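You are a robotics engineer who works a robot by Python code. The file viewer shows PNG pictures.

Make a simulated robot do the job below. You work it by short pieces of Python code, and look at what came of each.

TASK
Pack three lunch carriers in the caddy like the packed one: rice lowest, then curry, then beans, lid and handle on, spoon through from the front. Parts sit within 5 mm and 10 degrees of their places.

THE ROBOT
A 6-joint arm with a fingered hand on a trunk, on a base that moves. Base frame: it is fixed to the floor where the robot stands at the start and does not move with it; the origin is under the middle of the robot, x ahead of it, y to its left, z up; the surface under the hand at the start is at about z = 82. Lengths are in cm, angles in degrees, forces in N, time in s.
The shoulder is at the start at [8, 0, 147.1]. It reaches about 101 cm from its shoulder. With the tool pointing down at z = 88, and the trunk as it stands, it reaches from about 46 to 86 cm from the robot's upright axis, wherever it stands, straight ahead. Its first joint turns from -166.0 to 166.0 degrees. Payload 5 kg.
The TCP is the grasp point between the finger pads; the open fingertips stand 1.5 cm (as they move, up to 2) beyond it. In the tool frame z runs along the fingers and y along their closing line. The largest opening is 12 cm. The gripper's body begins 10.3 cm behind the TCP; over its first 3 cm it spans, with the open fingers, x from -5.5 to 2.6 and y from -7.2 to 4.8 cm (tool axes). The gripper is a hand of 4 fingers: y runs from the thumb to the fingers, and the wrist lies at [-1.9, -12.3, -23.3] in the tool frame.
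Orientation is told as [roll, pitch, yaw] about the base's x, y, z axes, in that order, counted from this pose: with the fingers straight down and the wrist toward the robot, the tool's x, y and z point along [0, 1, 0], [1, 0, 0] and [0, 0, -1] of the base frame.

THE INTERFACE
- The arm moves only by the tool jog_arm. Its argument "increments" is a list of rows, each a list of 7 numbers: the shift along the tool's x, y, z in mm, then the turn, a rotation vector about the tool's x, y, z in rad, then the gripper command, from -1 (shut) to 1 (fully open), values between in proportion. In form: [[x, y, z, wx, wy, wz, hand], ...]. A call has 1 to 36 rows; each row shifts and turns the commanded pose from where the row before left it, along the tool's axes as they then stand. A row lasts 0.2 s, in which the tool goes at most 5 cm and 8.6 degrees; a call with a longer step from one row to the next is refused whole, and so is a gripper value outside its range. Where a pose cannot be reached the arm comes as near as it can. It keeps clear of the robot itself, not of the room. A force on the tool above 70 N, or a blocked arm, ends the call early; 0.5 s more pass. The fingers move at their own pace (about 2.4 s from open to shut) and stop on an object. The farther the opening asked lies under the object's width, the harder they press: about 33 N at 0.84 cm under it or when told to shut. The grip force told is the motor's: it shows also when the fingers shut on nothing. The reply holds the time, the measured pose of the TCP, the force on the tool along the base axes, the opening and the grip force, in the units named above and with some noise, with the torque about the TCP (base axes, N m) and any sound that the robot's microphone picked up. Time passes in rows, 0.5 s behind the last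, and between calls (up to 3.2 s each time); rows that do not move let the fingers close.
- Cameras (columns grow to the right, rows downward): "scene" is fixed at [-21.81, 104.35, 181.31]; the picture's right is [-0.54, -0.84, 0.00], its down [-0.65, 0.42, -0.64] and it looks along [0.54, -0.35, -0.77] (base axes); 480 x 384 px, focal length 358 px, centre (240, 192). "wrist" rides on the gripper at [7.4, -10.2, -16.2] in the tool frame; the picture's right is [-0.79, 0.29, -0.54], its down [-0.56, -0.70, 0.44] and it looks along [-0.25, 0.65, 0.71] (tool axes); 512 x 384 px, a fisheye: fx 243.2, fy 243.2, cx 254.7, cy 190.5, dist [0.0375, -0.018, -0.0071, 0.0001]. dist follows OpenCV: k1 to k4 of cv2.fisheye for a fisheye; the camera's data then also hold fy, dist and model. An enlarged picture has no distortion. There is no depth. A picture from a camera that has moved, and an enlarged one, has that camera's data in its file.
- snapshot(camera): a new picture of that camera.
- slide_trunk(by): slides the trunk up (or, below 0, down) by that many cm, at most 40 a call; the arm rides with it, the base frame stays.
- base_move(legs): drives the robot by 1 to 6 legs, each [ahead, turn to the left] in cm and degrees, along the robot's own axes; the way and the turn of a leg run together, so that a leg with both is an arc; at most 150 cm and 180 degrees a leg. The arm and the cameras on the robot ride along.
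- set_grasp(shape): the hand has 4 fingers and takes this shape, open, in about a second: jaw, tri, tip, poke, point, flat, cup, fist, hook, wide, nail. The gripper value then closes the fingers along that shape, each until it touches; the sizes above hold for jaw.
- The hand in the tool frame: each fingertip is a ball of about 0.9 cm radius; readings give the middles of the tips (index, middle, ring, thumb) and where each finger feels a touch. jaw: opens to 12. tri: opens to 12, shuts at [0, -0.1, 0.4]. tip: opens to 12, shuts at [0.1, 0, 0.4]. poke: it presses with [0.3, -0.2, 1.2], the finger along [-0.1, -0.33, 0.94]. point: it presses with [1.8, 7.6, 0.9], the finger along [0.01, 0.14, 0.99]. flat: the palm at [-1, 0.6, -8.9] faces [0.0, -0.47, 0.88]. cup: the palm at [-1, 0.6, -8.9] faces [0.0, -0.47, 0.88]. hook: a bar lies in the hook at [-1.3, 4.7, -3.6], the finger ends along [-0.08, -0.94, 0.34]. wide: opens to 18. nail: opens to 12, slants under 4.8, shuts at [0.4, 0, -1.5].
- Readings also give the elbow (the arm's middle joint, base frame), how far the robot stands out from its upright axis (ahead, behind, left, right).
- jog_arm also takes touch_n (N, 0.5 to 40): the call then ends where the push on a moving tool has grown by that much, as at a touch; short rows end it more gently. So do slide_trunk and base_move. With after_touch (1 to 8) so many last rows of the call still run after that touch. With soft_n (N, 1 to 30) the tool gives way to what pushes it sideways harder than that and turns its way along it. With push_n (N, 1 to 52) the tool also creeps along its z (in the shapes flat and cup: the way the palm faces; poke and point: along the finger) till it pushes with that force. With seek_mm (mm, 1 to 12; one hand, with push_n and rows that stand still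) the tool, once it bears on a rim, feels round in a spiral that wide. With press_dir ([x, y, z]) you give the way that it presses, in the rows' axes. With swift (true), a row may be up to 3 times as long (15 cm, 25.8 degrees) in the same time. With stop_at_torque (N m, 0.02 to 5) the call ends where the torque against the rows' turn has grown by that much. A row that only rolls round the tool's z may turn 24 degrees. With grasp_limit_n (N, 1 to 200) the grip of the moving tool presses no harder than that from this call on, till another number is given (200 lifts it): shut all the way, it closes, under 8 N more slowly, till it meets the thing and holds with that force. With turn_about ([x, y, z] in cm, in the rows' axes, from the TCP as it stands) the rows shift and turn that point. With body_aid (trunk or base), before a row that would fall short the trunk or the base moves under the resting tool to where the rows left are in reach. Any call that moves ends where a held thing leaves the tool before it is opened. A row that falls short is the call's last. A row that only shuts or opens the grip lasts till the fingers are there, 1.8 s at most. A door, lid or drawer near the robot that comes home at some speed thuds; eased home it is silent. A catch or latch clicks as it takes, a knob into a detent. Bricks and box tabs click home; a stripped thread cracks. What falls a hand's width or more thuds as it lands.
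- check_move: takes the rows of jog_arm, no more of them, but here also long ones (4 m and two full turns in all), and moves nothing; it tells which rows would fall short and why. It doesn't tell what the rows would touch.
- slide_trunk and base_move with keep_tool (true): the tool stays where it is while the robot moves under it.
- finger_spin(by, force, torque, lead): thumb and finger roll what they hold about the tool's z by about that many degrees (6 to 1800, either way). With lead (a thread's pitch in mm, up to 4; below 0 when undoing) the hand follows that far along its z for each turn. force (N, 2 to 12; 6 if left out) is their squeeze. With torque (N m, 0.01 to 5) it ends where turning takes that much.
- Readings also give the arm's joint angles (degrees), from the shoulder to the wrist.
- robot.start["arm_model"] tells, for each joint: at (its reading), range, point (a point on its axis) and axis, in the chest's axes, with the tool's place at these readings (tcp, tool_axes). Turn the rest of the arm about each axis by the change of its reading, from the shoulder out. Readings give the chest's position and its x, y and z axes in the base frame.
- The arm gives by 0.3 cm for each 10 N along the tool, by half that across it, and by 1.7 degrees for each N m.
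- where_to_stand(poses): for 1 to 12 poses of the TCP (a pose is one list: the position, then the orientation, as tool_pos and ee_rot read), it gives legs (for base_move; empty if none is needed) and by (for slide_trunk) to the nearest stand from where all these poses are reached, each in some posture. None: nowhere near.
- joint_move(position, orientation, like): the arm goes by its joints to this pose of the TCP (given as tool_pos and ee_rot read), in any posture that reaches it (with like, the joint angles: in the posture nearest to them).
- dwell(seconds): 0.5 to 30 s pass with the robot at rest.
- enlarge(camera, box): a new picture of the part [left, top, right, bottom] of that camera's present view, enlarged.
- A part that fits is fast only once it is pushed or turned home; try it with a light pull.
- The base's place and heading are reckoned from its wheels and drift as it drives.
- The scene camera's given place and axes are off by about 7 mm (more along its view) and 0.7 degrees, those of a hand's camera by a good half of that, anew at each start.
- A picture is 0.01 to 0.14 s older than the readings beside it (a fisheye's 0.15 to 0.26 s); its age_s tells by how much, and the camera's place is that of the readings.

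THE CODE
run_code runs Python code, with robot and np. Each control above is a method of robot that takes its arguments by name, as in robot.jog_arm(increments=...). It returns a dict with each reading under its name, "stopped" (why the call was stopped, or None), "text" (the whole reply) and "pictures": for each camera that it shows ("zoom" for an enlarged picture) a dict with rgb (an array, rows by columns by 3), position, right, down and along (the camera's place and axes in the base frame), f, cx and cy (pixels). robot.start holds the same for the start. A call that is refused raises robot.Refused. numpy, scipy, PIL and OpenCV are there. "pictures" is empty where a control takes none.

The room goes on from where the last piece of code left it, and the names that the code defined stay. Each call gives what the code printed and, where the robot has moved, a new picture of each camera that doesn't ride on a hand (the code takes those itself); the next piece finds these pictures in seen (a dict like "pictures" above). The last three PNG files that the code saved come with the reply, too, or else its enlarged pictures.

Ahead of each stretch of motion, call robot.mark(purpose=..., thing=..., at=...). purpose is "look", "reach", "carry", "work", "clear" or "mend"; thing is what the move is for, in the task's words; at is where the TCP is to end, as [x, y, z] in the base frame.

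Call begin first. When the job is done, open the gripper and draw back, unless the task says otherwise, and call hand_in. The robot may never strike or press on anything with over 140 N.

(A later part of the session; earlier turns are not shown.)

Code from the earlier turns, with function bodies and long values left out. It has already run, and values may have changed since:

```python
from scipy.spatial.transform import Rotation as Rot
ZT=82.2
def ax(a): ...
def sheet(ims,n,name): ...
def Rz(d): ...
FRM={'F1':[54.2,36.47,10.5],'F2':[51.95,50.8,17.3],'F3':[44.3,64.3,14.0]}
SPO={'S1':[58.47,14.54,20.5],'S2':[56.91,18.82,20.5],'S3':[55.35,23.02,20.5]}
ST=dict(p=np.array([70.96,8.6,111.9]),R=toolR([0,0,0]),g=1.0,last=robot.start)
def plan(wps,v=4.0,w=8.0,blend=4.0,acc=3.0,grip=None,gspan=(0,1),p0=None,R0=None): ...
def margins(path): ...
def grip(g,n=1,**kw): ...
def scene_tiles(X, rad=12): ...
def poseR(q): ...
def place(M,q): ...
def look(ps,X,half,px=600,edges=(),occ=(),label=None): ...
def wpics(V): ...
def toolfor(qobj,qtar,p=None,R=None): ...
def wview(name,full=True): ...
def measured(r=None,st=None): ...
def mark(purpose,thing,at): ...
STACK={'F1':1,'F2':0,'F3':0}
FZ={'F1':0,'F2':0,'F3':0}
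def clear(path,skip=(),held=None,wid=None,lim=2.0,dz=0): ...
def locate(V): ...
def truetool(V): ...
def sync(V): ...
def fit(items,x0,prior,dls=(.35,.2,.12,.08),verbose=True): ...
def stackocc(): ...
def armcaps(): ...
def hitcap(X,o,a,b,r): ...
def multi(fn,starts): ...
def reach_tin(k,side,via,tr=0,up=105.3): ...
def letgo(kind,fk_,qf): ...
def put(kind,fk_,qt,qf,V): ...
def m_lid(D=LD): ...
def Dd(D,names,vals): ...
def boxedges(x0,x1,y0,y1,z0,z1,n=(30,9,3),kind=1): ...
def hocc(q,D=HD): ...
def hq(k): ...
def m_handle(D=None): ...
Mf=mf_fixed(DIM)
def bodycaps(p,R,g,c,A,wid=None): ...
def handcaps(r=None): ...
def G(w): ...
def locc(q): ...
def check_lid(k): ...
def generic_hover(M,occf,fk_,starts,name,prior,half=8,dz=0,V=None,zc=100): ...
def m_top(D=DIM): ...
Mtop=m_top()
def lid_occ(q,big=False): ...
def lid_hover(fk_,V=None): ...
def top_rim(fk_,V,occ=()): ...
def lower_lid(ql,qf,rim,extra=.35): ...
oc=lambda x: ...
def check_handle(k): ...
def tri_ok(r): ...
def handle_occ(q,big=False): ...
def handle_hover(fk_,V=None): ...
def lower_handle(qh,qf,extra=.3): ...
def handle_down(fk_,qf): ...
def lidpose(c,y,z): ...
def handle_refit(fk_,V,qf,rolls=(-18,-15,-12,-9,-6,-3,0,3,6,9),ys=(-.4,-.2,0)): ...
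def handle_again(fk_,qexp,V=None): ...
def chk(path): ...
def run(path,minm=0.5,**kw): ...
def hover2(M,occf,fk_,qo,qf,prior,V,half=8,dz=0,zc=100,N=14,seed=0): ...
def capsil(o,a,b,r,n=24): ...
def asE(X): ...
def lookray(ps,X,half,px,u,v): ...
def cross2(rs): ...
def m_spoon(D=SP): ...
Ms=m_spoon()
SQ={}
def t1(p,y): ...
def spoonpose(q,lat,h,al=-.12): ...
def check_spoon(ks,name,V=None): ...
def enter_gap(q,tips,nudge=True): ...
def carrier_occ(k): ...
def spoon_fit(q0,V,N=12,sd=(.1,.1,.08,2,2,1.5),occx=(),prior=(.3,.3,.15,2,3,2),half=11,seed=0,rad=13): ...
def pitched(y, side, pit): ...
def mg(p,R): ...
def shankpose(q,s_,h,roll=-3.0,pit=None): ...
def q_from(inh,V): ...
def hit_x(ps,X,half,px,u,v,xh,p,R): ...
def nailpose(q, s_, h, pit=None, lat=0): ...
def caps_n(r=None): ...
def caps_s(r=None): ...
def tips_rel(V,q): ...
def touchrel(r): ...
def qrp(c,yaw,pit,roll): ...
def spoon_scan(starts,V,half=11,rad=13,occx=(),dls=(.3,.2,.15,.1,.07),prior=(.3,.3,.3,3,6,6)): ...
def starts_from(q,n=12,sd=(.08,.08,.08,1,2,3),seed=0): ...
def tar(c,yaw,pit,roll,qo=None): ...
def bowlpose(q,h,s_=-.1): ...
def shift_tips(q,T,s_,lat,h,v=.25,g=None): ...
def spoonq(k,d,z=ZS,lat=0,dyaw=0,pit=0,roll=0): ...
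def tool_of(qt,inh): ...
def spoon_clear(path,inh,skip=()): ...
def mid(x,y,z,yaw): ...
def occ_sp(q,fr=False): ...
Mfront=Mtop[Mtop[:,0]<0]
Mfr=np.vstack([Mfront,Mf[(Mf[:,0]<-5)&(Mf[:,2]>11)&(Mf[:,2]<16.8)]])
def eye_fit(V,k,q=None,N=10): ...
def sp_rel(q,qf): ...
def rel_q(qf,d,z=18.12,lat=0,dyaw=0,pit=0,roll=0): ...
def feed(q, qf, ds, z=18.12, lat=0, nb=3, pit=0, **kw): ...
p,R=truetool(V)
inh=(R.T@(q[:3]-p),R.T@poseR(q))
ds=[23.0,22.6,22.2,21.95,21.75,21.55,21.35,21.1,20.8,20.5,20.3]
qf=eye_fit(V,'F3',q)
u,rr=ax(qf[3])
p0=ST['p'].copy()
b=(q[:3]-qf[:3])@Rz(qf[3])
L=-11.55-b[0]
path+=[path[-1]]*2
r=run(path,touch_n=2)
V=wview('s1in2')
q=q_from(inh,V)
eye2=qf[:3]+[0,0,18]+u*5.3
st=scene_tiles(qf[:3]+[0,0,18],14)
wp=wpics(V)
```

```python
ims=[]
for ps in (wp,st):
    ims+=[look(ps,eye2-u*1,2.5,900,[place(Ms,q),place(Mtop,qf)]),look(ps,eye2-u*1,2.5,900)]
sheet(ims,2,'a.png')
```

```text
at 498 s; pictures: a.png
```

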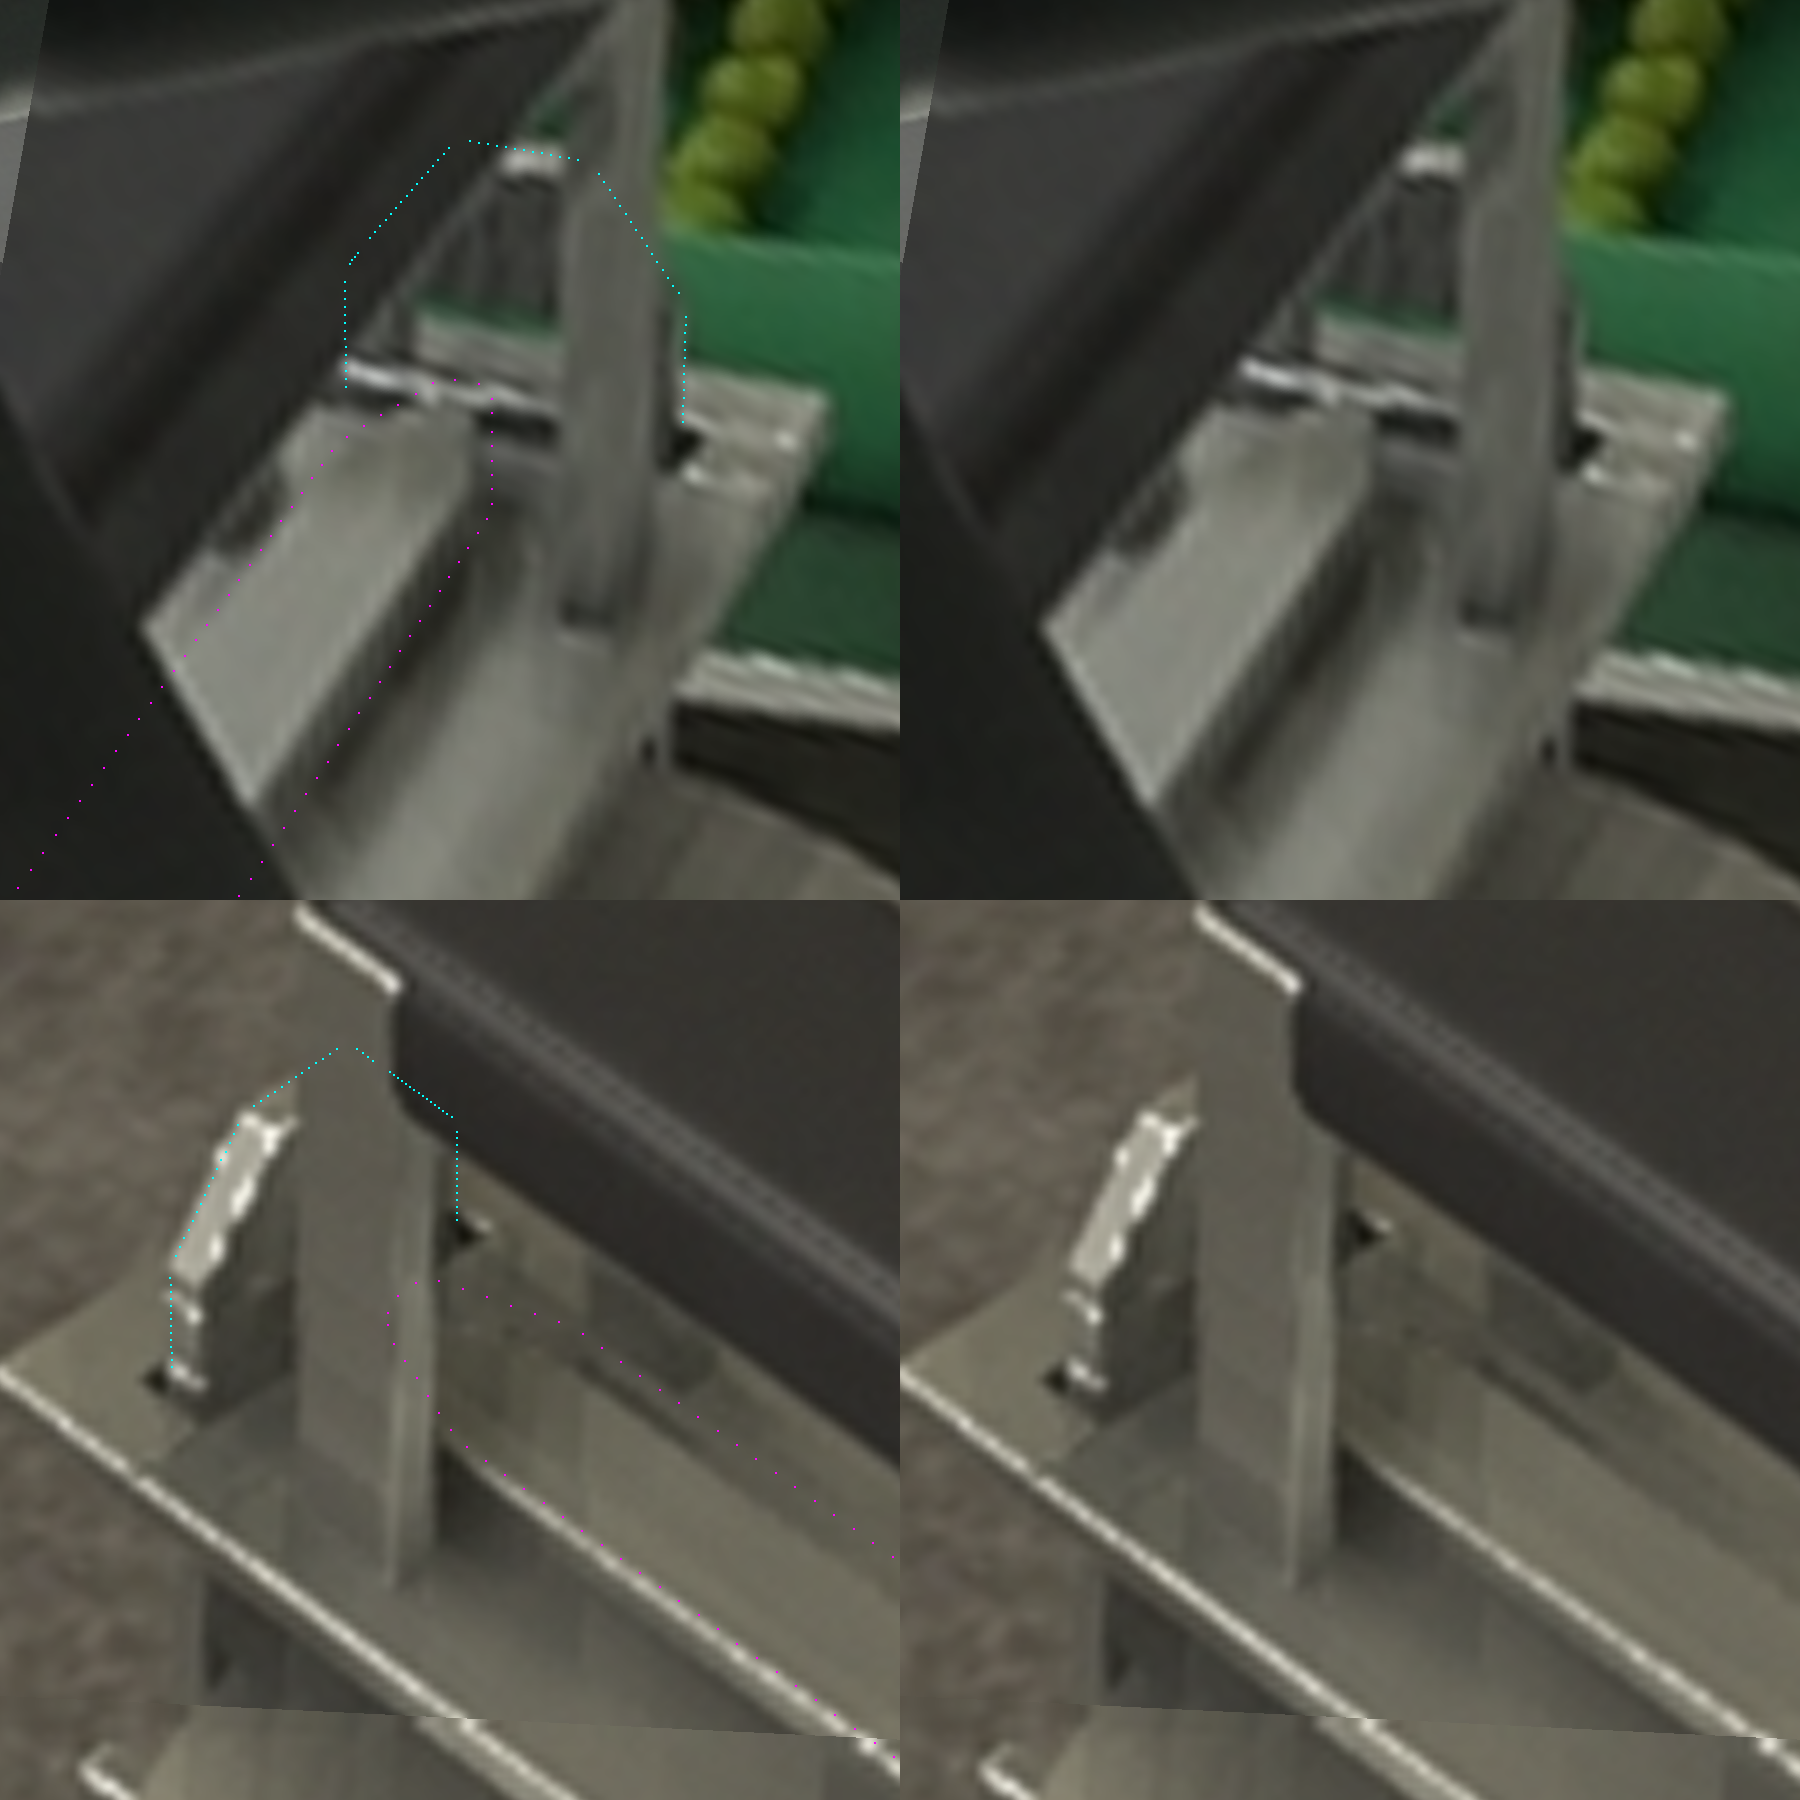

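```python
def handle_gap(p,R,qf):
    p0,R0=measured(ST['last'],2); caps=[(R0.T@(a-p0),R0.T@(b-p0),r_) for a,b,r_ in caps_s()]; Rf=Rz(qf[3]); out=[]
    boxes={'bar':([-4.36,-1.21,21.2],[4.36,1.21,22.13]),'post':([-4.36,-1.3,17.5],[-3.7,1.3,22]),'up':([-5.52,-.98,0],[-5.23,.98,19.27]),'plate':([-6.27,-1.63,17.25],[6.27,1.63,17.5])}
    res={}
    for n,(lo,hi) in boxes.items():
        best=(9,None)
        for i,(a,b,r_) in enumerate(caps):
            X=((a+np.linspace(0,1,20)[:,None]*(b-a))@R.T+p-qf[:3])@Rf; d=np.linalg.norm(np.maximum(np.maximum(np.array(lo)-X,X-np.array(hi)),0),axis=1).min()-r_
            if d<best[0]: best=(round(float(d),2),i)
        res[n]=best
    return res
p,R=truetool(V); c=q[:3]
for dd,lean in ((0,0),(1.2,0),(1.8,0),(2.37,0),(2.37,5),(2.37,10),(2.37,15)):
    A=Rot.from_rotvec(np.radians(rr*lean)).as_matrix(); print(dd,lean,handle_gap(A@(p-c)+c+u*dd,A@R,qf))
```

```text
0 0 {'bar': (1.82, 5), 'post': (1.81, 5), 'up': (2.15, 5), 'plate': (3.26, 6)}
1.2 0 {'bar': (0.64, 5), 'post': (0.63, 5), 'up': (1.7, 5), 'plate': (2.99, 0)}
1.8 0 {'bar': (0.05, 5), 'post': (0.03, 5), 'up': (1.65, 5), 'plate': (2.43, 0)}
2.37 0 {'bar': (-0.51, 5), 'post': (-0.53, 5), 'up': (1.54, 3), 'plate': (1.91, 0)}
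2.37 5 {'bar': (-0.15, 5), 'post': (-0.13, 5), 'up': (1.84, 3), 'plate': (1.96, 0)}
2.37 10 {'bar': (0.3, 5), 'post': (0.33, 5), 'up': (2.13, 3), 'plate': (2.01, 0)}
2.37 15 {'bar': (0.78, 5), 'post': (0.81, 5), 'up': (2.42, 3), 'plate': (2.06, 0)}
at 498 s; pictures: none, as the robot has not moved
```

```python
def push_home(q,qf,V,dend=9.22,lean=10,d1=10.3,dz=0,dl=0):
    u,rr=ax(qf[3]); p,R=truetool(V); c=ST['p']+(q[:3]-p); d0=-((q[:3]-qf[:3])@u); p0,R0=ST['p'].copy(),ST['R'].copy(); path=[]
    n=max(int(np.ceil((d0-d1)/.2)),1)
    for i in range(n): f=min(1,(i+1)/2); path.append((p0+u*(d0-d1)*(i+1)/n+(np.array([0,0,dz])-rr*dl)*f,R0,ST['g']))
    off=np.array([0,0,dz])-rr*dl
    for i in range(6):
        f=(i+1)/6; A=Rot.from_rotvec(np.radians(rr*lean*f)).as_matrix(); path.append((A@(p0-c)+c+off+u*(d0-d1+(d1-dend)*f),A@R0,ST['g']))
    return path+[path[-1]]*2
path=push_home(q,qf,V); print(np.round(margins(path)[0]))
r=run(path,touch_n=2.5); touchrel(r)
V=wview('s1home'); locate(V); st=scene_tiles(qf[:3]+[0,0,18],14); wp=wpics(V); q=rel_q(qf,9.22,18.05)
sheet([look(st,eye2+u*.5,2.5,900,[place(Ms,q),place(Mtop,qf)]),look(wp,q[:3]+u*2,4,900,[place(Ms,q),place(Mtop,qf)]),look(st,qf[:3]+[0,0,19]-u*3,10,900),look(wp,qf[:3]+[0,0,19]-u*6,8,900)],2,'a.png')
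```

```text
[42. 43. 43. 43. 43. 43. 43. 44. 44. 45. 46. 47. 48. 48. 48.]
t 501.0 pos [35.91 61.7  99.23] rot [-7.1, -0.3, 97.8] err [0.09 0.21 0.05] [-0.31  0.12 -0.1 ] F [0.2, -0.5, -1.1] M [-0.02, 0.03, 0.0] w 2.14 gf 6.3 z_ch 155.85  
    {'mean force': [0.44, -0.52, -0.91], 'touch': [[0.19, 1.24, -0.76], None, None, [0.39, -1.62, -0.74]]}
tips [[0.34, 1.89, -1.5], [0.33, -2.18, -1.62]] touch rel [[-0.15, -0.65, 0.74], [0.06, 0.56, 0.88]]
view s1home 209 4 [-0.07 -0.06  0.01] [ 0.09  0.14 -0.09]
at 501 s; pictures: scene, a.png
```

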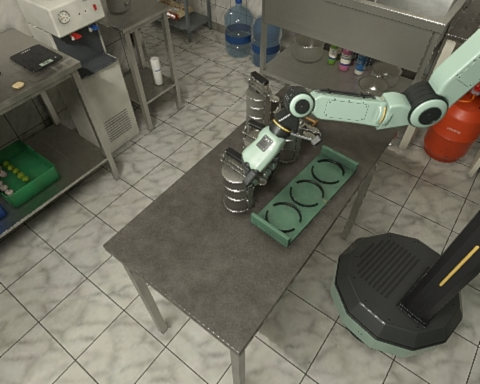

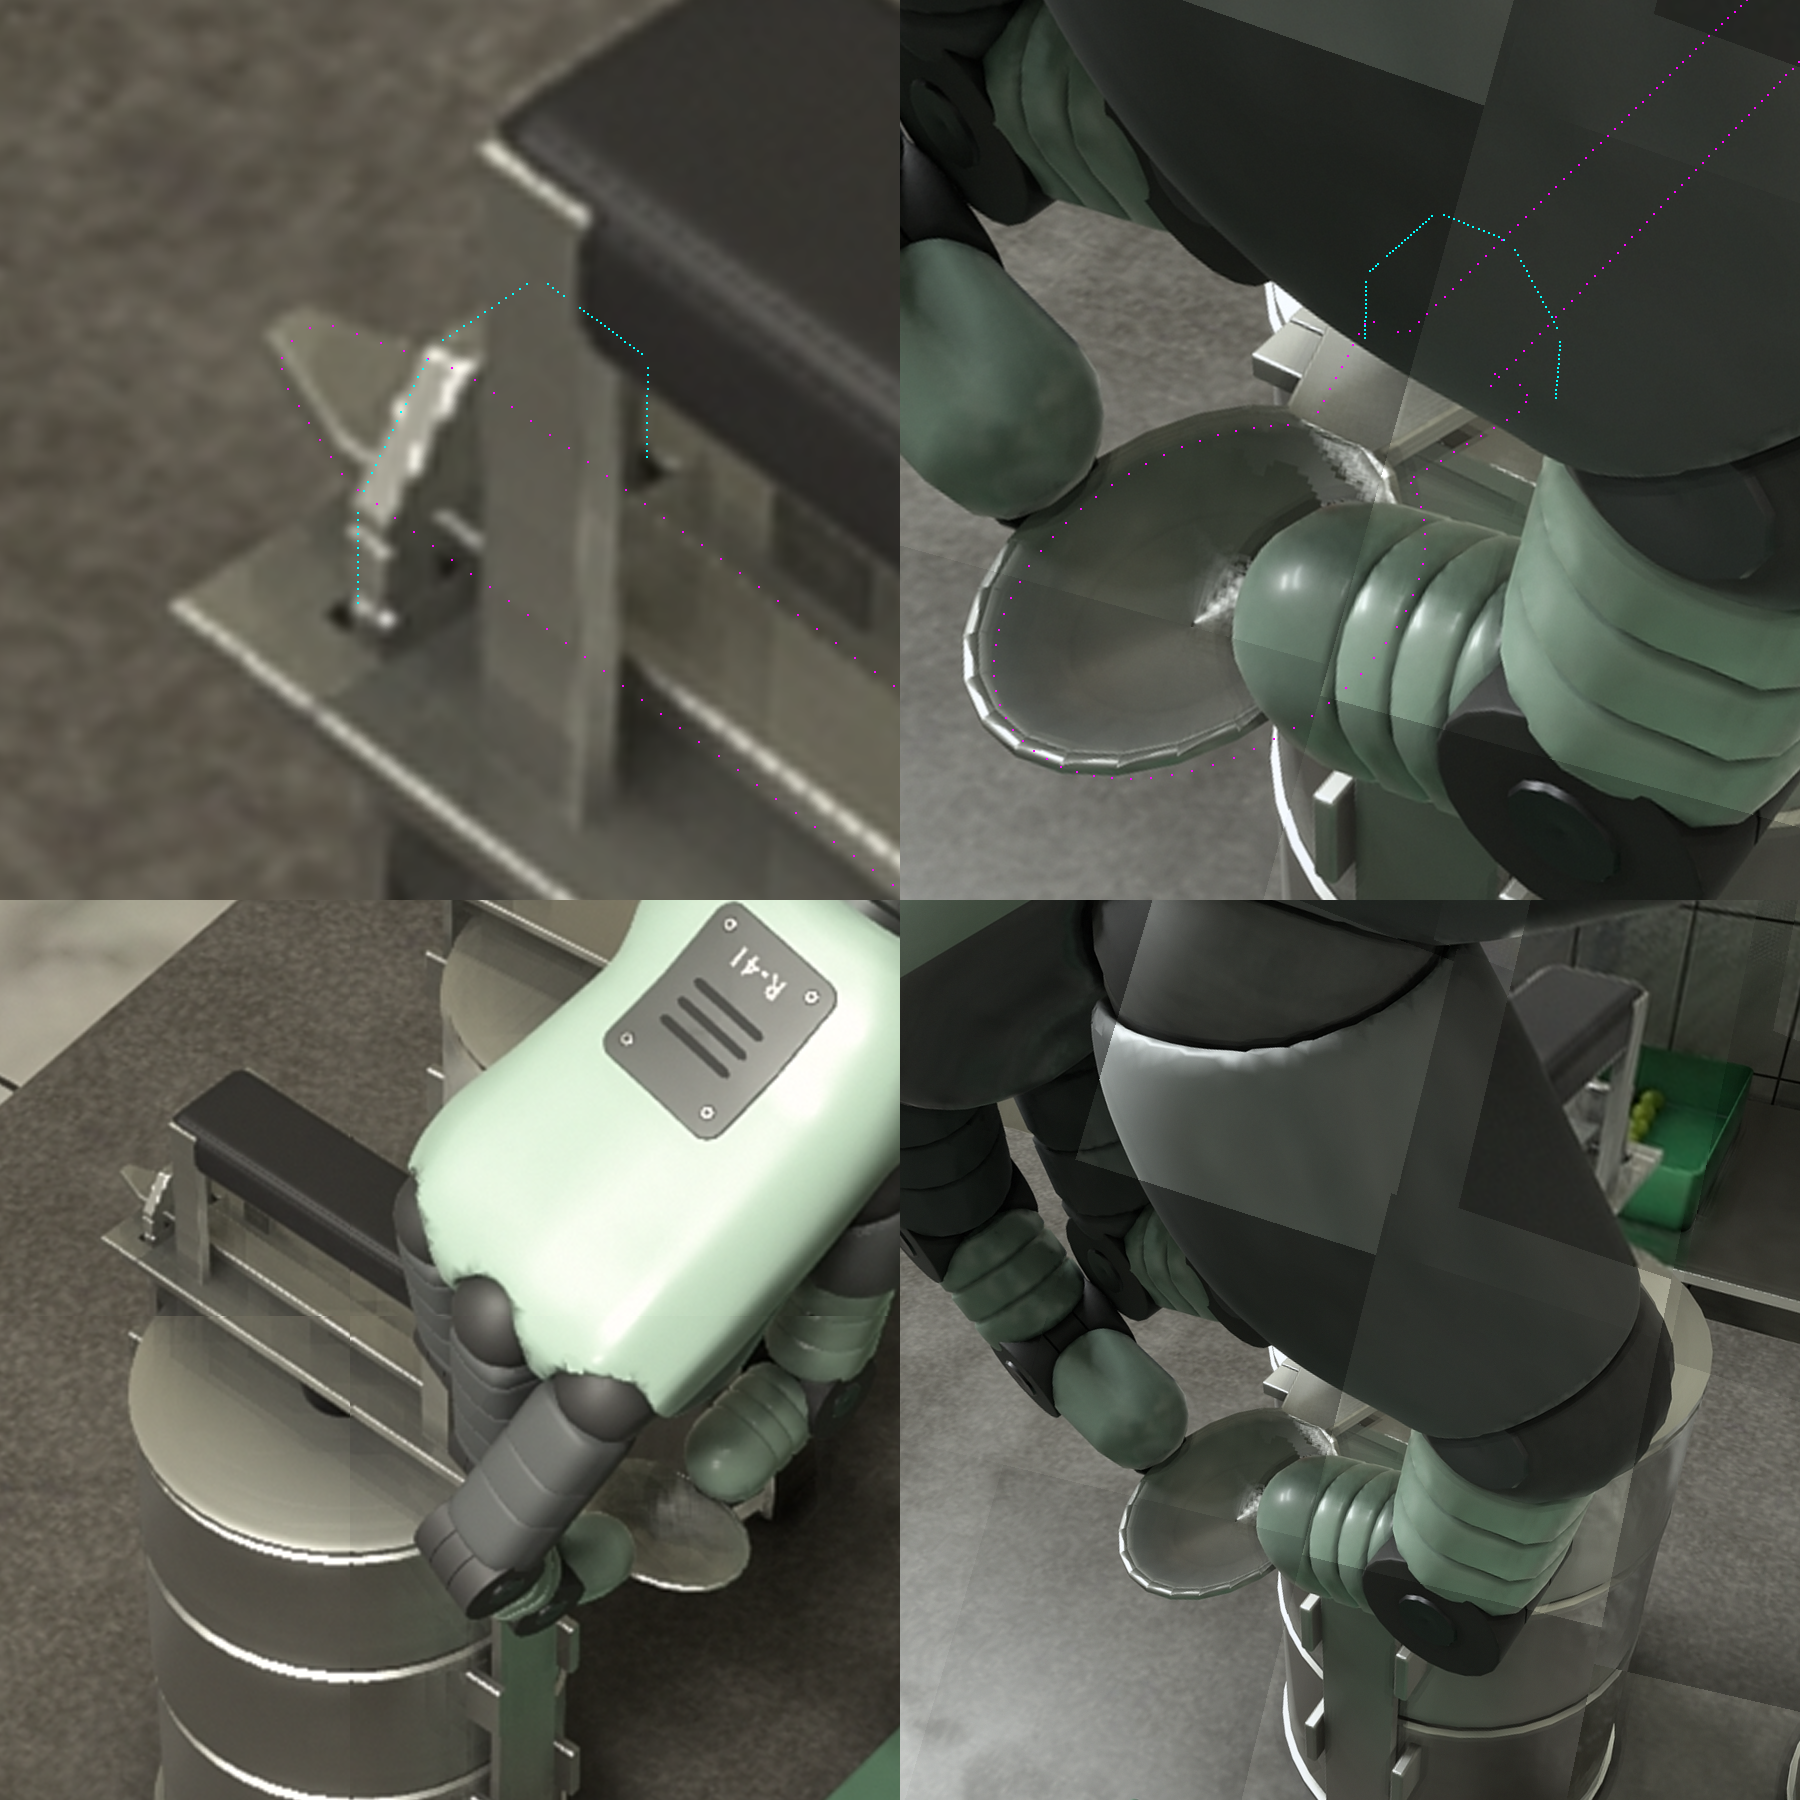

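```python
for k in('S2','S3'):
    pg,Rg=bowlpose(SQ[k],.6)
    for dz in (0,-3,-6,-9,-12,-15.7):
        print(k,dz,np.round(margins([(pg-[0,0,dz],Rg,0),(pg-[0,0,dz-3],Rg,0)])[0],1),end=' | ')
    print()
st=scene_tiles(np.array([60,22,84.]),12)
sheet([look(st,np.array([59,21,84.]),8,1000,[place(Ms,SQ['S2']),place(Ms,SQ['S3'])])],1,'a.png')
```

```text
S2 0 [30.7 34.1] | S2 -3 [34.1 29.4] | S2 -6 [29.4 25.1] | S2 -9 [25.1 21. ] | S2 -12 [21. 17.] | S2 -15.7 [16.1 12.3] | 
S3 0 [26.5 31.7] | S3 -3 [31.7 26.9] | S3 -6 [26.9 22.5] | S3 -9 [22.5 18.3] | S3 -12 [18.3 14.4] | S3 -15.7 [13.5  9.7] | 
at 501 s; pictures: a.png
```

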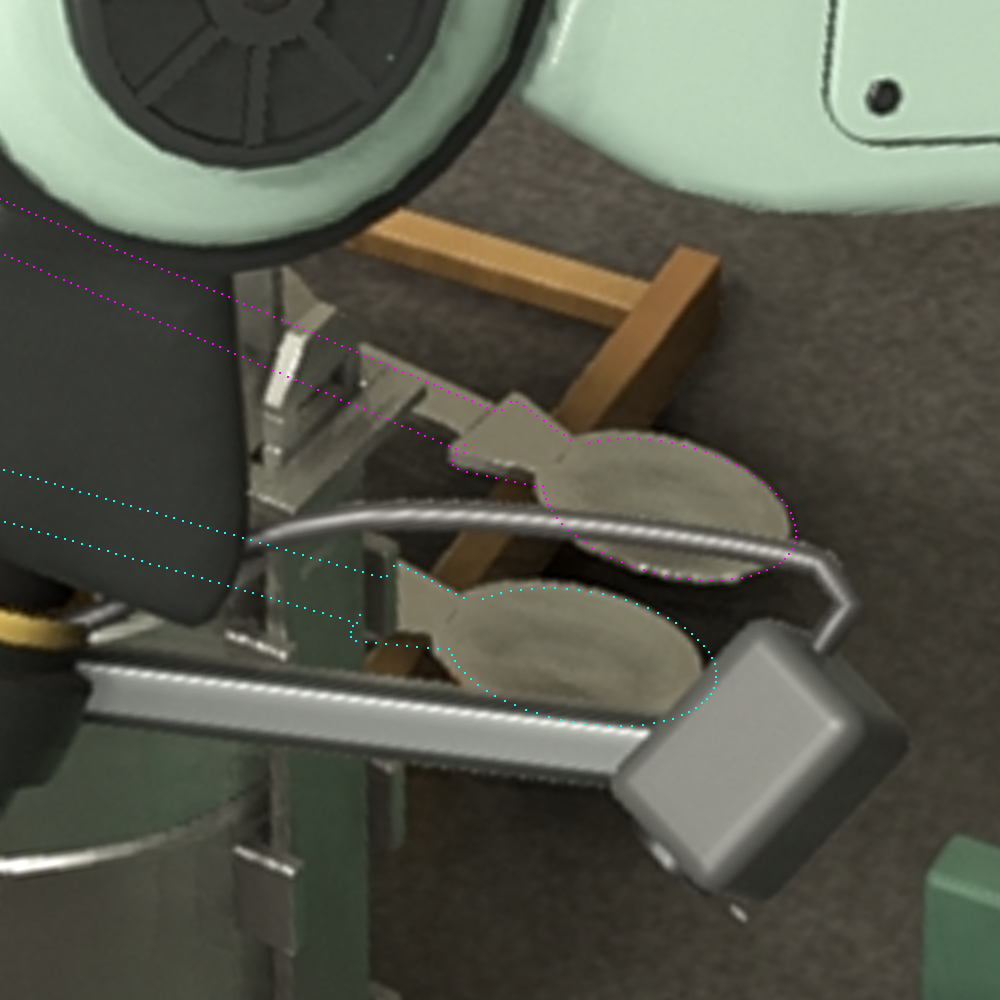

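```python
SPO['S2']=[57.0,19.17,10.13]; SPO['S3']=[55.5,22.75,20.45]
ph,Rh=bowlpose(SQ['S2'],2.3); p0=ST['p'].copy(); u,rr=ax(qf[3])
def away_path(p0,R0,u,rest,g0,g1,v=4.0):
    ST_g=ST['g']; ST['g']=g0
    path=plan([(p0-u*2.2+[0,0,2.2],R0,1.5)]+rest,v=v,acc=3.5,grip=g1,gspan=(.4,.8)); ST['g']=ST_g; return path
rest=[([35,45,102],[0,0,100],8),([45,22,96],[0,0,96],8),(ph+[-1,-.3,4],Rh,3),(ph,Rh)]
path=away_path(p0,ST['R'],u,rest,G(3.8),G(3.0)); STACK['F3']=6
print(np.round(margins(path)[0])); b=clear(path[3:],lim=2.5); print(chk(path)[:100])
```

```text
[47. 45. 41. 37. 33. 29. 27. 25. 24. 22. 21. 20. 19. 21. 24. 28. 32. 35. 36.]
rows 16 clearance under 2.5: {('F3', 'finger'): (1.4, 0), ('F1', 'finger'): (1.6, 8), ('S2', 'finger'): (-0.3, 15), ('S2', 'thumb'): (-0.3, 15), ('S3', 'finger'): (-0.7, 15)}
every row is in reach
fingertips at the last pose, as now bent (base frame): [[57.1, 21.9, 86.2], [5
at 501 s; pictures: scene
```

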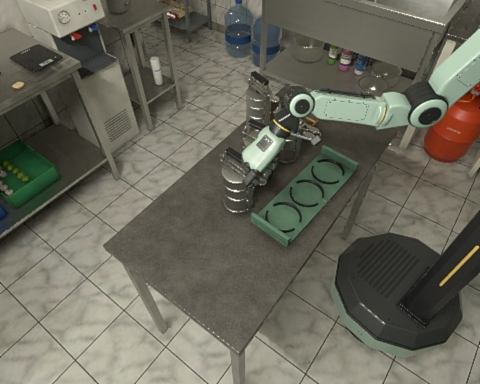

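```python
rest=[([34.5,44,102],[0,0,100],8),([43,21,96],[0,0,96],8),(ph+[-1,-.4,4],Rh,3),(ph,Rh)]
path=away_path(p0,ST['R'],u,rest,G(3.8),G(3.0)); b=clear(path[3:],lim=2.5,skip=('S2','S3'))
mark('clear','spoon',p0-u*2.2+[0,0,2.2])
r=grip(G(3.8),1); touchrel(r)
assert r['gripper_width']>3.3
mark('reach','spoon',bowlpose(SQ['S2'],.6)[0])
r=run(path+[path[-1]]*2); touchrel(r)
V=wview('s2hover'); locate(V); SPF={'F3':qf.copy()}
q=spoon_fit(SQ['S2'].copy(),V,N=8,sd=(.06,.06,.02,1,.3,.3),prior=(.3,.3,.05,2,.5,.5)); T=tips_rel(V,q)
q3=spoon_fit(SQ['S3'].copy(),V,N=8,sd=(.06,.06,.02,1,.3,.3),prior=(.3,.3,.05,2,.5,.5))
st=scene_tiles(qf[:3]+[0,0,18],14); qs=rel_q(qf,9.22,18.05); wp=wpics(V)
sheet([look(st,qf[:3]+[0,0,18]-u*2,10,1000,[place(Ms,qs)]),look(wp,q[:3],7,1000,[place(Ms,q),place(Ms,q3)],caps_s())],2,'a.png')
```

```text
rows 17 clearance under 2.5: {('F3', 'finger'): (1.0, 0)}
t 502.7 pos [35.91 61.72 99.24] rot [-7.1, -0.3, 97.8] err [0.09 0.23 0.06] [-0.31  0.12 -0.1 ] F [0.2, -0.2, 0.0] M [0.01, 0.03, 0.03] w 3.74 gf 0.1 z_ch 155.85  
    {'mean force': [-0.11, -0.04, -0.22]}
tips [[0.3, 2.8, -1.49], [0.31, -2.97, -1.63]] touch rel []
t 507.2 pos [57.4  19.65 84.77] rot [0.0, 0.0, 94.6] err [0.13 0.27 0.16] [ 0.    0.   -0.05] F [0.5, 0.2, 1.1] M [-0.01, 0.02, 0.02] w 3.09 gf 0.2 z_ch 155.97  
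    {'mean force': [-0.08, 0.04, -0.32]}
tips [[0.37, 2.47, -1.47], [0.38, -2.55, -1.51]] touch rel []
view s2hover 76 0 [-0.09  0.09  0.17] [ 0.07  0.06 -0.08]
   201.0 [57.1, 19.19, 83.97, 7.74, -0.19, 0.14] [[145.0, 0.01, 0.92], [89.0, 0.01, 0.76]]
   139.0 [57.11, 19.25, 83.87, 8.39, -0.09, 0.58] [[121.0, 0.01, 0.88], [47.0, 0.01, 0.7]]
   127.0 [57.11, 19.25, 83.88, 8.01, -0.06, 0.25] [[140.0, 0.02, 0.59], [54.0, 0.01, 0.81]]
bowl in hand [ 0.35 -0.5   0.67] tip in hand [-15.84   0.49   0.69] pitch up -0.17 roll -0.17
tips (along,left,up) [[0.15, 2.97, 2.14], [-0.16, -2.04, 2.19]] true-cmd [0.14 0.34 0.03]
   128.0 [55.69, 22.81, 83.98, 18.58, 1.21, 0.72] [[75.0, 0.01, 1.0], [73.0, 0.02, 0.73]]
   119.0 [55.7, 22.79, 83.94, 19.09, 0.04, 0.05] [[75.0, 0.01, 0.96], [69.0, 0.03, 0.68]]
   110.0 [55.69, 22.84, 83.98, 18.25, 0.06, 0.22] [[73.0, 0.01, 0.92], [63.0, 0.02, 0.68]]
bowl in hand [1.48 3.21 0.66] tip in hand [-14.24   7.23   0.71] pitch up -0.29 roll 1.37
at 507 s; pictures: scene, a.png
```

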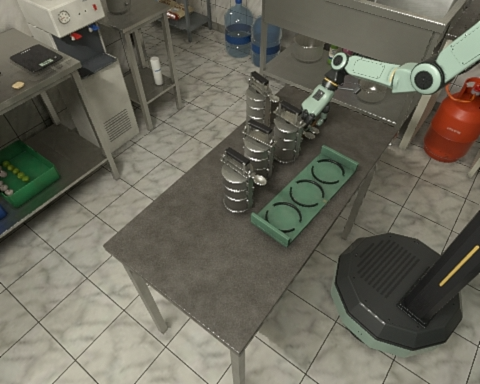

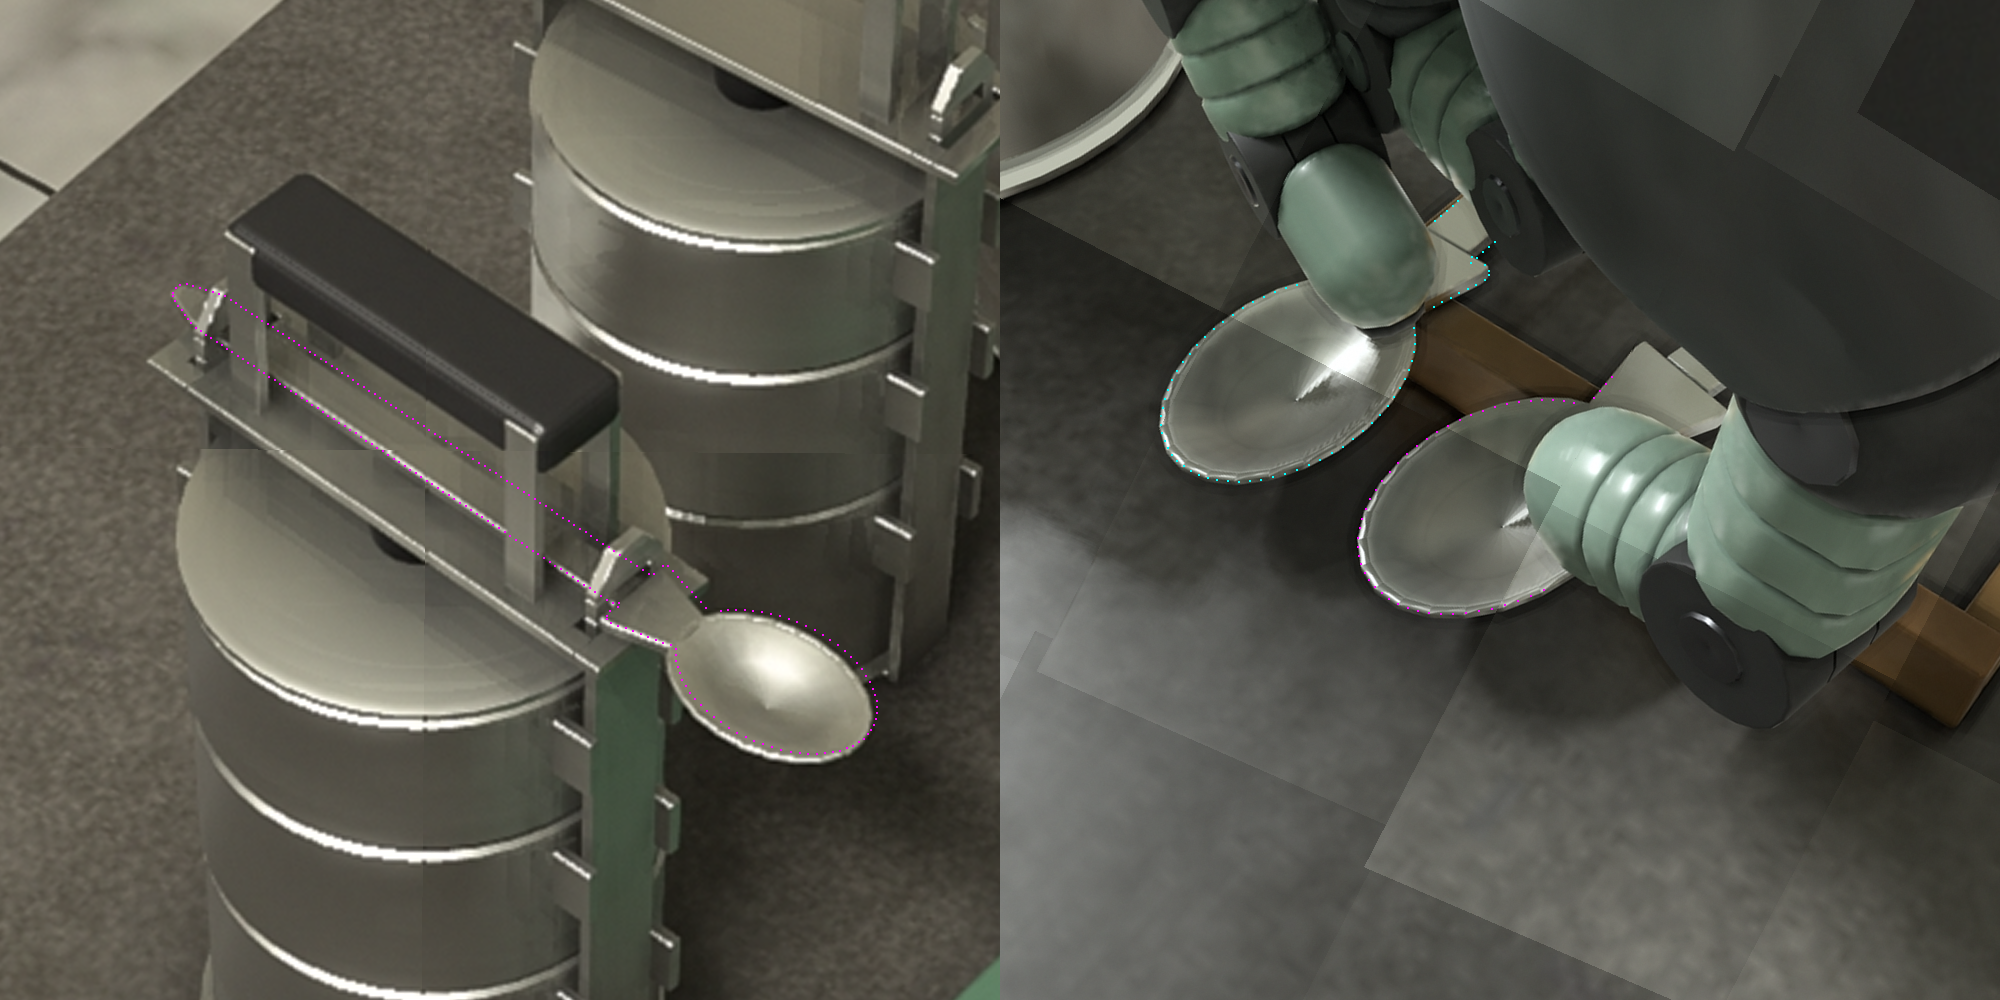

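```python
SQ['S2']=np.array([57.1,19.2,83.93,7.8,0,0]); SQ['S3']=np.array([55.69,22.81,83.93,18.7,0,0]); q=SQ['S2'].copy()
def tips_now(V,q):
    # tips from the joint readings, with the offset that the view V gave
    p,R=truetool(V); pm,Rm=measured(V['read'],2); p1,R1=measured(ST['last'],2); p=p1+(p-pm); R=R@Rm.T@R1
    F=np.array(ST['last']['fingertips'])[[0,3]]@R.T+p; T=(F-q[:3])@Rz(q[3]); print('tips',np.round(T,2).tolist()); return T
T=tips_now(V,q); d=Rz(q[3])@(np.array([-.05,-.12,1.15])-T.mean(0)); p0,R0=ST['p'].copy(),ST['R'].copy(); R1=Rz(-2)@R0; c=p0+R0@[.37,0,0]; p1=c+d-R1@[.37,0,0]
path=[(p0+(p1-p0)*[.5,.5,.25],Rz(-1)@R0,ST['g']),(p0+(p1-p0)*[.95,.95,.6],R1,ST['g']),(p1,R1,ST['g'])]; path+=[path[-1]]*2
r=run(path,touch_n=3); T=tips_now(V,q)
V=wview('s2b'); locate(V); q=spoon_fit(SQ['S2'].copy(),V,N=6,sd=(.06,.06,.02,1,.3,.3),prior=(.3,.3,.05,2,.5,.5)); T=tips_rel(V,q)
sheet([look(wpics(V),q[:3]+[0,1,0],4,900,[place(Ms,q)],caps_s()),look(scene_tiles(q[:3],5),q[:3]+[0,1,0],4,900,[place(Ms,q)],caps_s())],2,'a.png')
```

```text
tips [[0.16, 2.96, 2.17], [-0.16, -2.05, 2.22]]
t 508.4 pos [57.51 18.92 83.79] rot [0.1, 0.2, 92.7] err [0.21 0.13 0.23] [-0.2   0.09  0.05] F [-0.4, 0.2, -0.8] M [0.03, 0.0, -0.01] w 3.09 gf 0.1 z_ch 155.97  
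    {'mean force': [0.19, 0.1, -0.11]}
tips [[0.26, 2.23, 1.19], [-0.23, -2.77, 1.25]]
view s2b 72 1 [-0.04  0.04  0.05] [-0.04  0.1  -0.06]
   216.0 [57.1, 19.18, 84.0, 7.8, 0.39, 0.31] [[141.0, 0.01, 0.93], [98.0, 0.01, 0.87]]
   216.0 [57.1, 19.18, 84.0, 7.8, 0.42, 0.32] [[141.0, 0.01, 0.93], [98.0, 0.01, 0.87]]
   214.0 [57.1, 19.18, 83.99, 7.79, 0.26, 0.28] [[141.0, 0.01, 0.94], [97.0, 0.01, 0.85]]
bowl in hand [ 0.28  0.13 -0.45] tip in hand [-15.86   1.69  -0.4 ] pitch up -0.26 roll 0.43
tips (along,left,up) [[0.13, 2.34, 1.01], [-0.36, -2.65, 1.06]] true-cmd [ 0.09  0.28 -0.02]
at 508 s; pictures: scene, a.png
```

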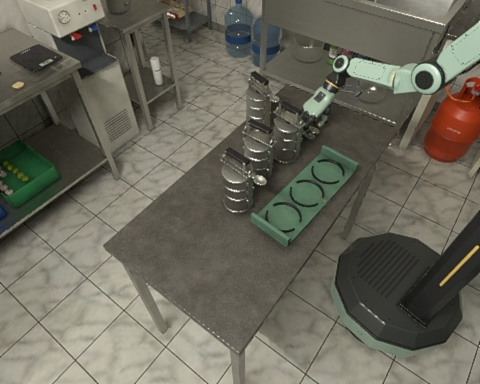

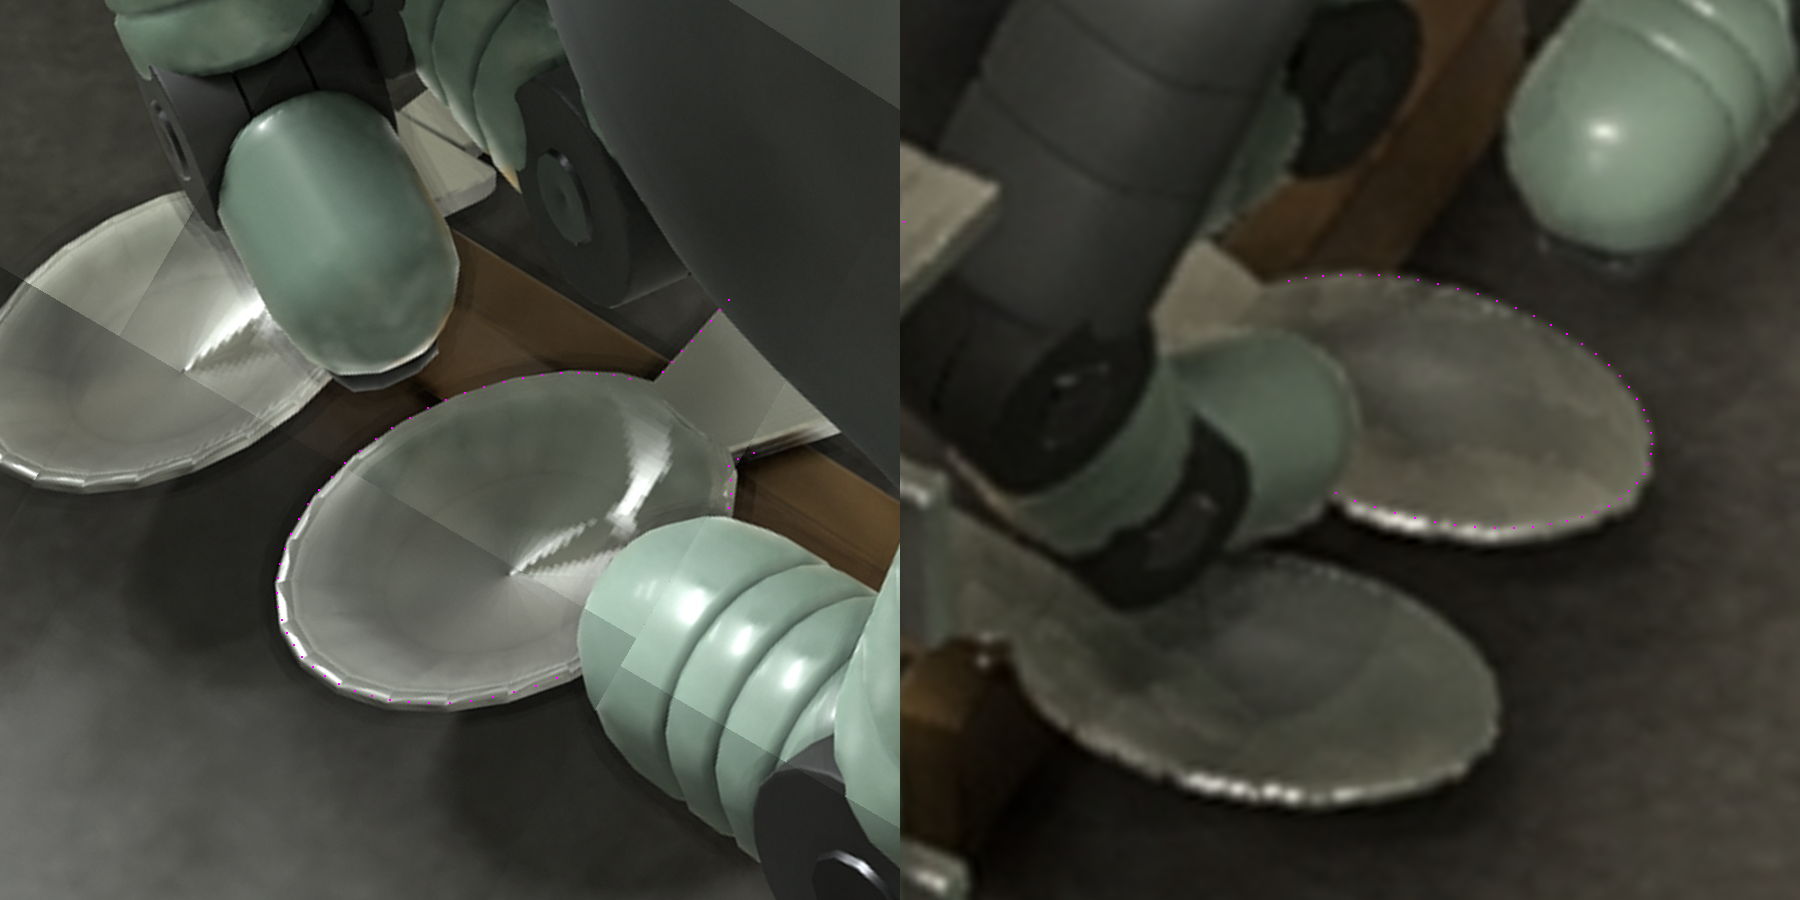

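```python
p0,R0=ST['p'].copy(),ST['R'].copy()
r=run([(p0+[0,.02,-z],R0,ST['g']) for z in(.3,.55,.66,.66)],touch_n=3); T=tips_now(V,q)
Vb=wview('s2c'); Vb['e']=V['e']; im1=[look(wpics(Vb),q[:3]+[0,1,0],4,800,[place(Ms,q),place(Ms,SQ['S3'])],caps_s()),look(scene_tiles(q[:3],5),q[:3]+[0,1,0],4,800,[place(Ms,q),place(Ms,SQ['S3'])],caps_s())]
sheet(im1,2,'a.png')
```

```text
t 509.4 pos [57.6  18.88 83.06] rot [0.1, 0.1, 92.8] err [0.3  0.07 0.16] [-0.1   0.1   0.15] F [-1.0, 0.3, 0.4] M [-0.01, 0.01, 0.01] w 3.09 gf 0.2 z_ch 155.97  
tips [[0.22, 2.29, 0.29], [-0.27, -2.71, 0.33]]
at 510 s; pictures: scene, a.png
```

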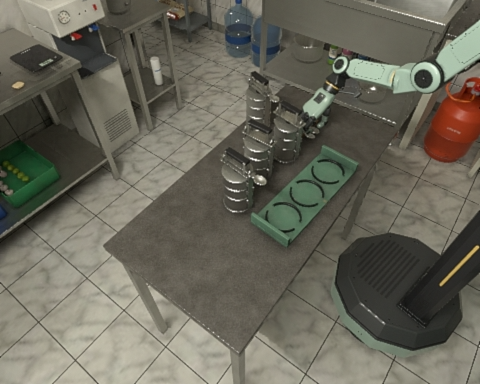

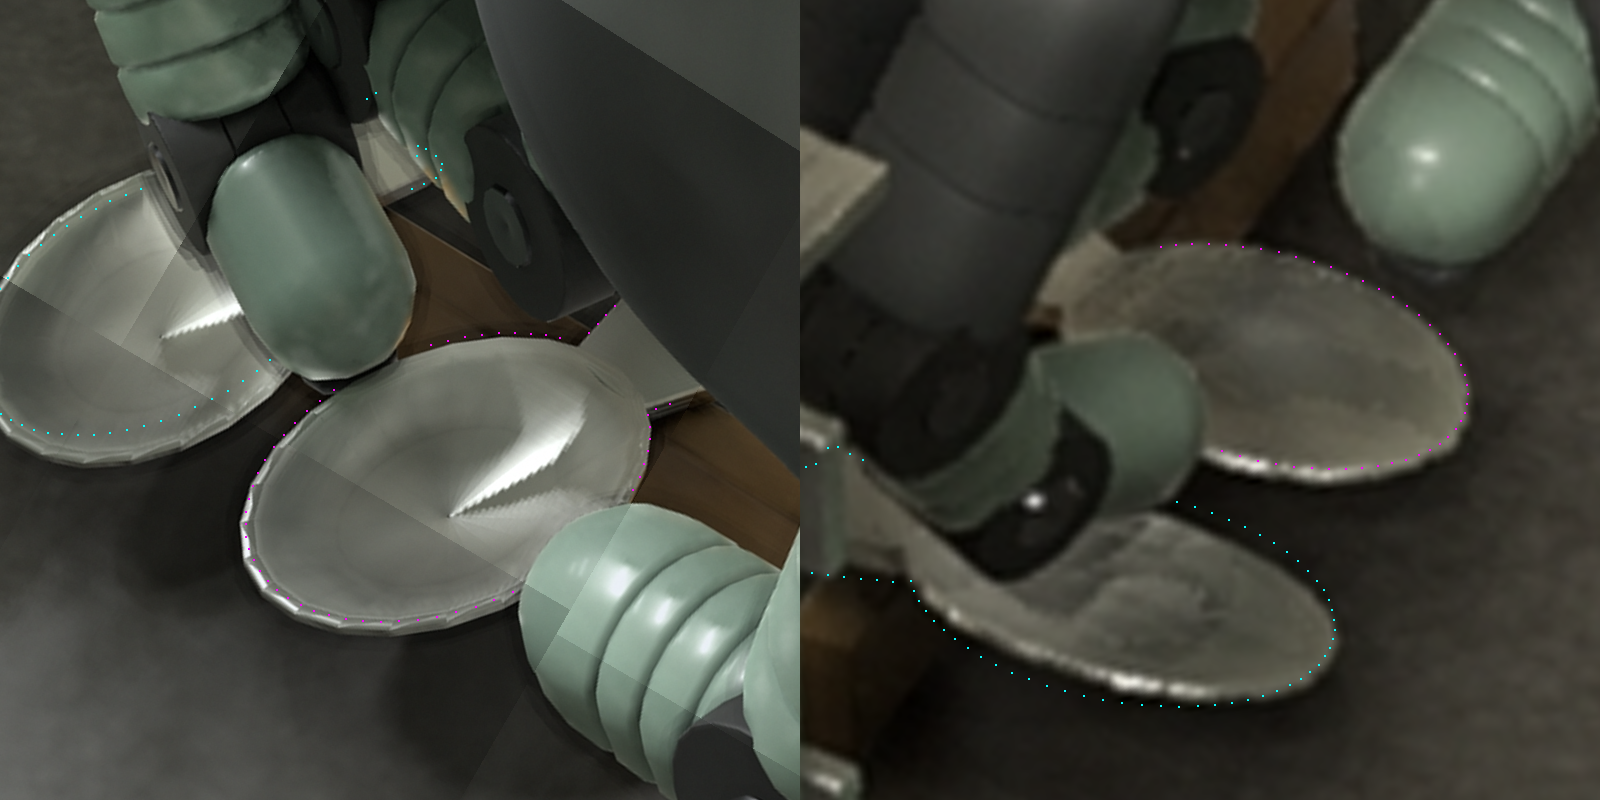

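```python
r=grip(-1,3,grasp_limit_n=6); touchrel(r)
assert 1.7<r['gripper_width']<2.5
V=wview('s2d'); locate(V)
q=spoon_scan(starts_from(np.r_[SQ['S2'][:3],9.5,0,0],10),V); T=tips_rel(V,q)
sheet([look(wpics(V),q[:3]+[0,1,0],4,800,[place(Ms,q),place(Ms,SQ['S3'])],caps_s()),look(scene_tiles(q[:3],5),q[:3]+[0,1,0],4,800,[place(Ms,q),place(Ms,SQ['S3'])],caps_s())],2,'b.png')
```

```text
t 511.2 pos [57.59 18.88 83.05] rot [0.1, 0.2, 92.8] err [0.29 0.07 0.15] [-0.2   0.09  0.15] F [0.8, 1.1, -0.2] M [-0.03, 0.0, 0.06] w 2.09 gf 6.2 z_ch 155.97  
    {'mean force': [-0.2, -0.29, 0.3], 'touch': [[0.13, 1.39, -0.81], None, None, [0.43, -1.6, -0.77]]}
tips [[0.38, 1.95, -1.53], [0.35, -2.21, -1.65]] touch rel [[-0.25, -0.56, 0.72], [0.08, 0.61, 0.88]]
view s2d 54 0 [0.06 0.09 0.07] [ 0.01  0.1  -0.04]
   177.0 [57.19, 18.93, 83.77, 11.11, -0.99, -2.23] [[122.0, 0.01, 0.98], [74.0, 0.02, 0.78]]
   170.0 [57.15, 18.91, 83.84, 11.15, 1.64, -1.51] [[125.0, 0.01, 0.86], [70.0, 0.01, 0.9]]
   139.0 [57.25, 19.1, 83.68, 10.49, 5.63, -1.34] [[123.0, 0.02, 0.79], [62.0, 0.03, 0.68]]
bowl in hand [ 0.27 -0.05 -0.82] tip in hand [-15.75   2.45  -1.41] yaw 11.13 pitch up 2.00 roll -1.40 | in hand: yaw 8.9 pitch up 2.1 roll -1.3
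tips (along,left,up) [[0.22, 2.0, 0.69], [-0.38, -2.12, 0.85]] true-cmd [0.16 0.19 0.05]
at 511 s; pictures: scene, a.png, b.png
```

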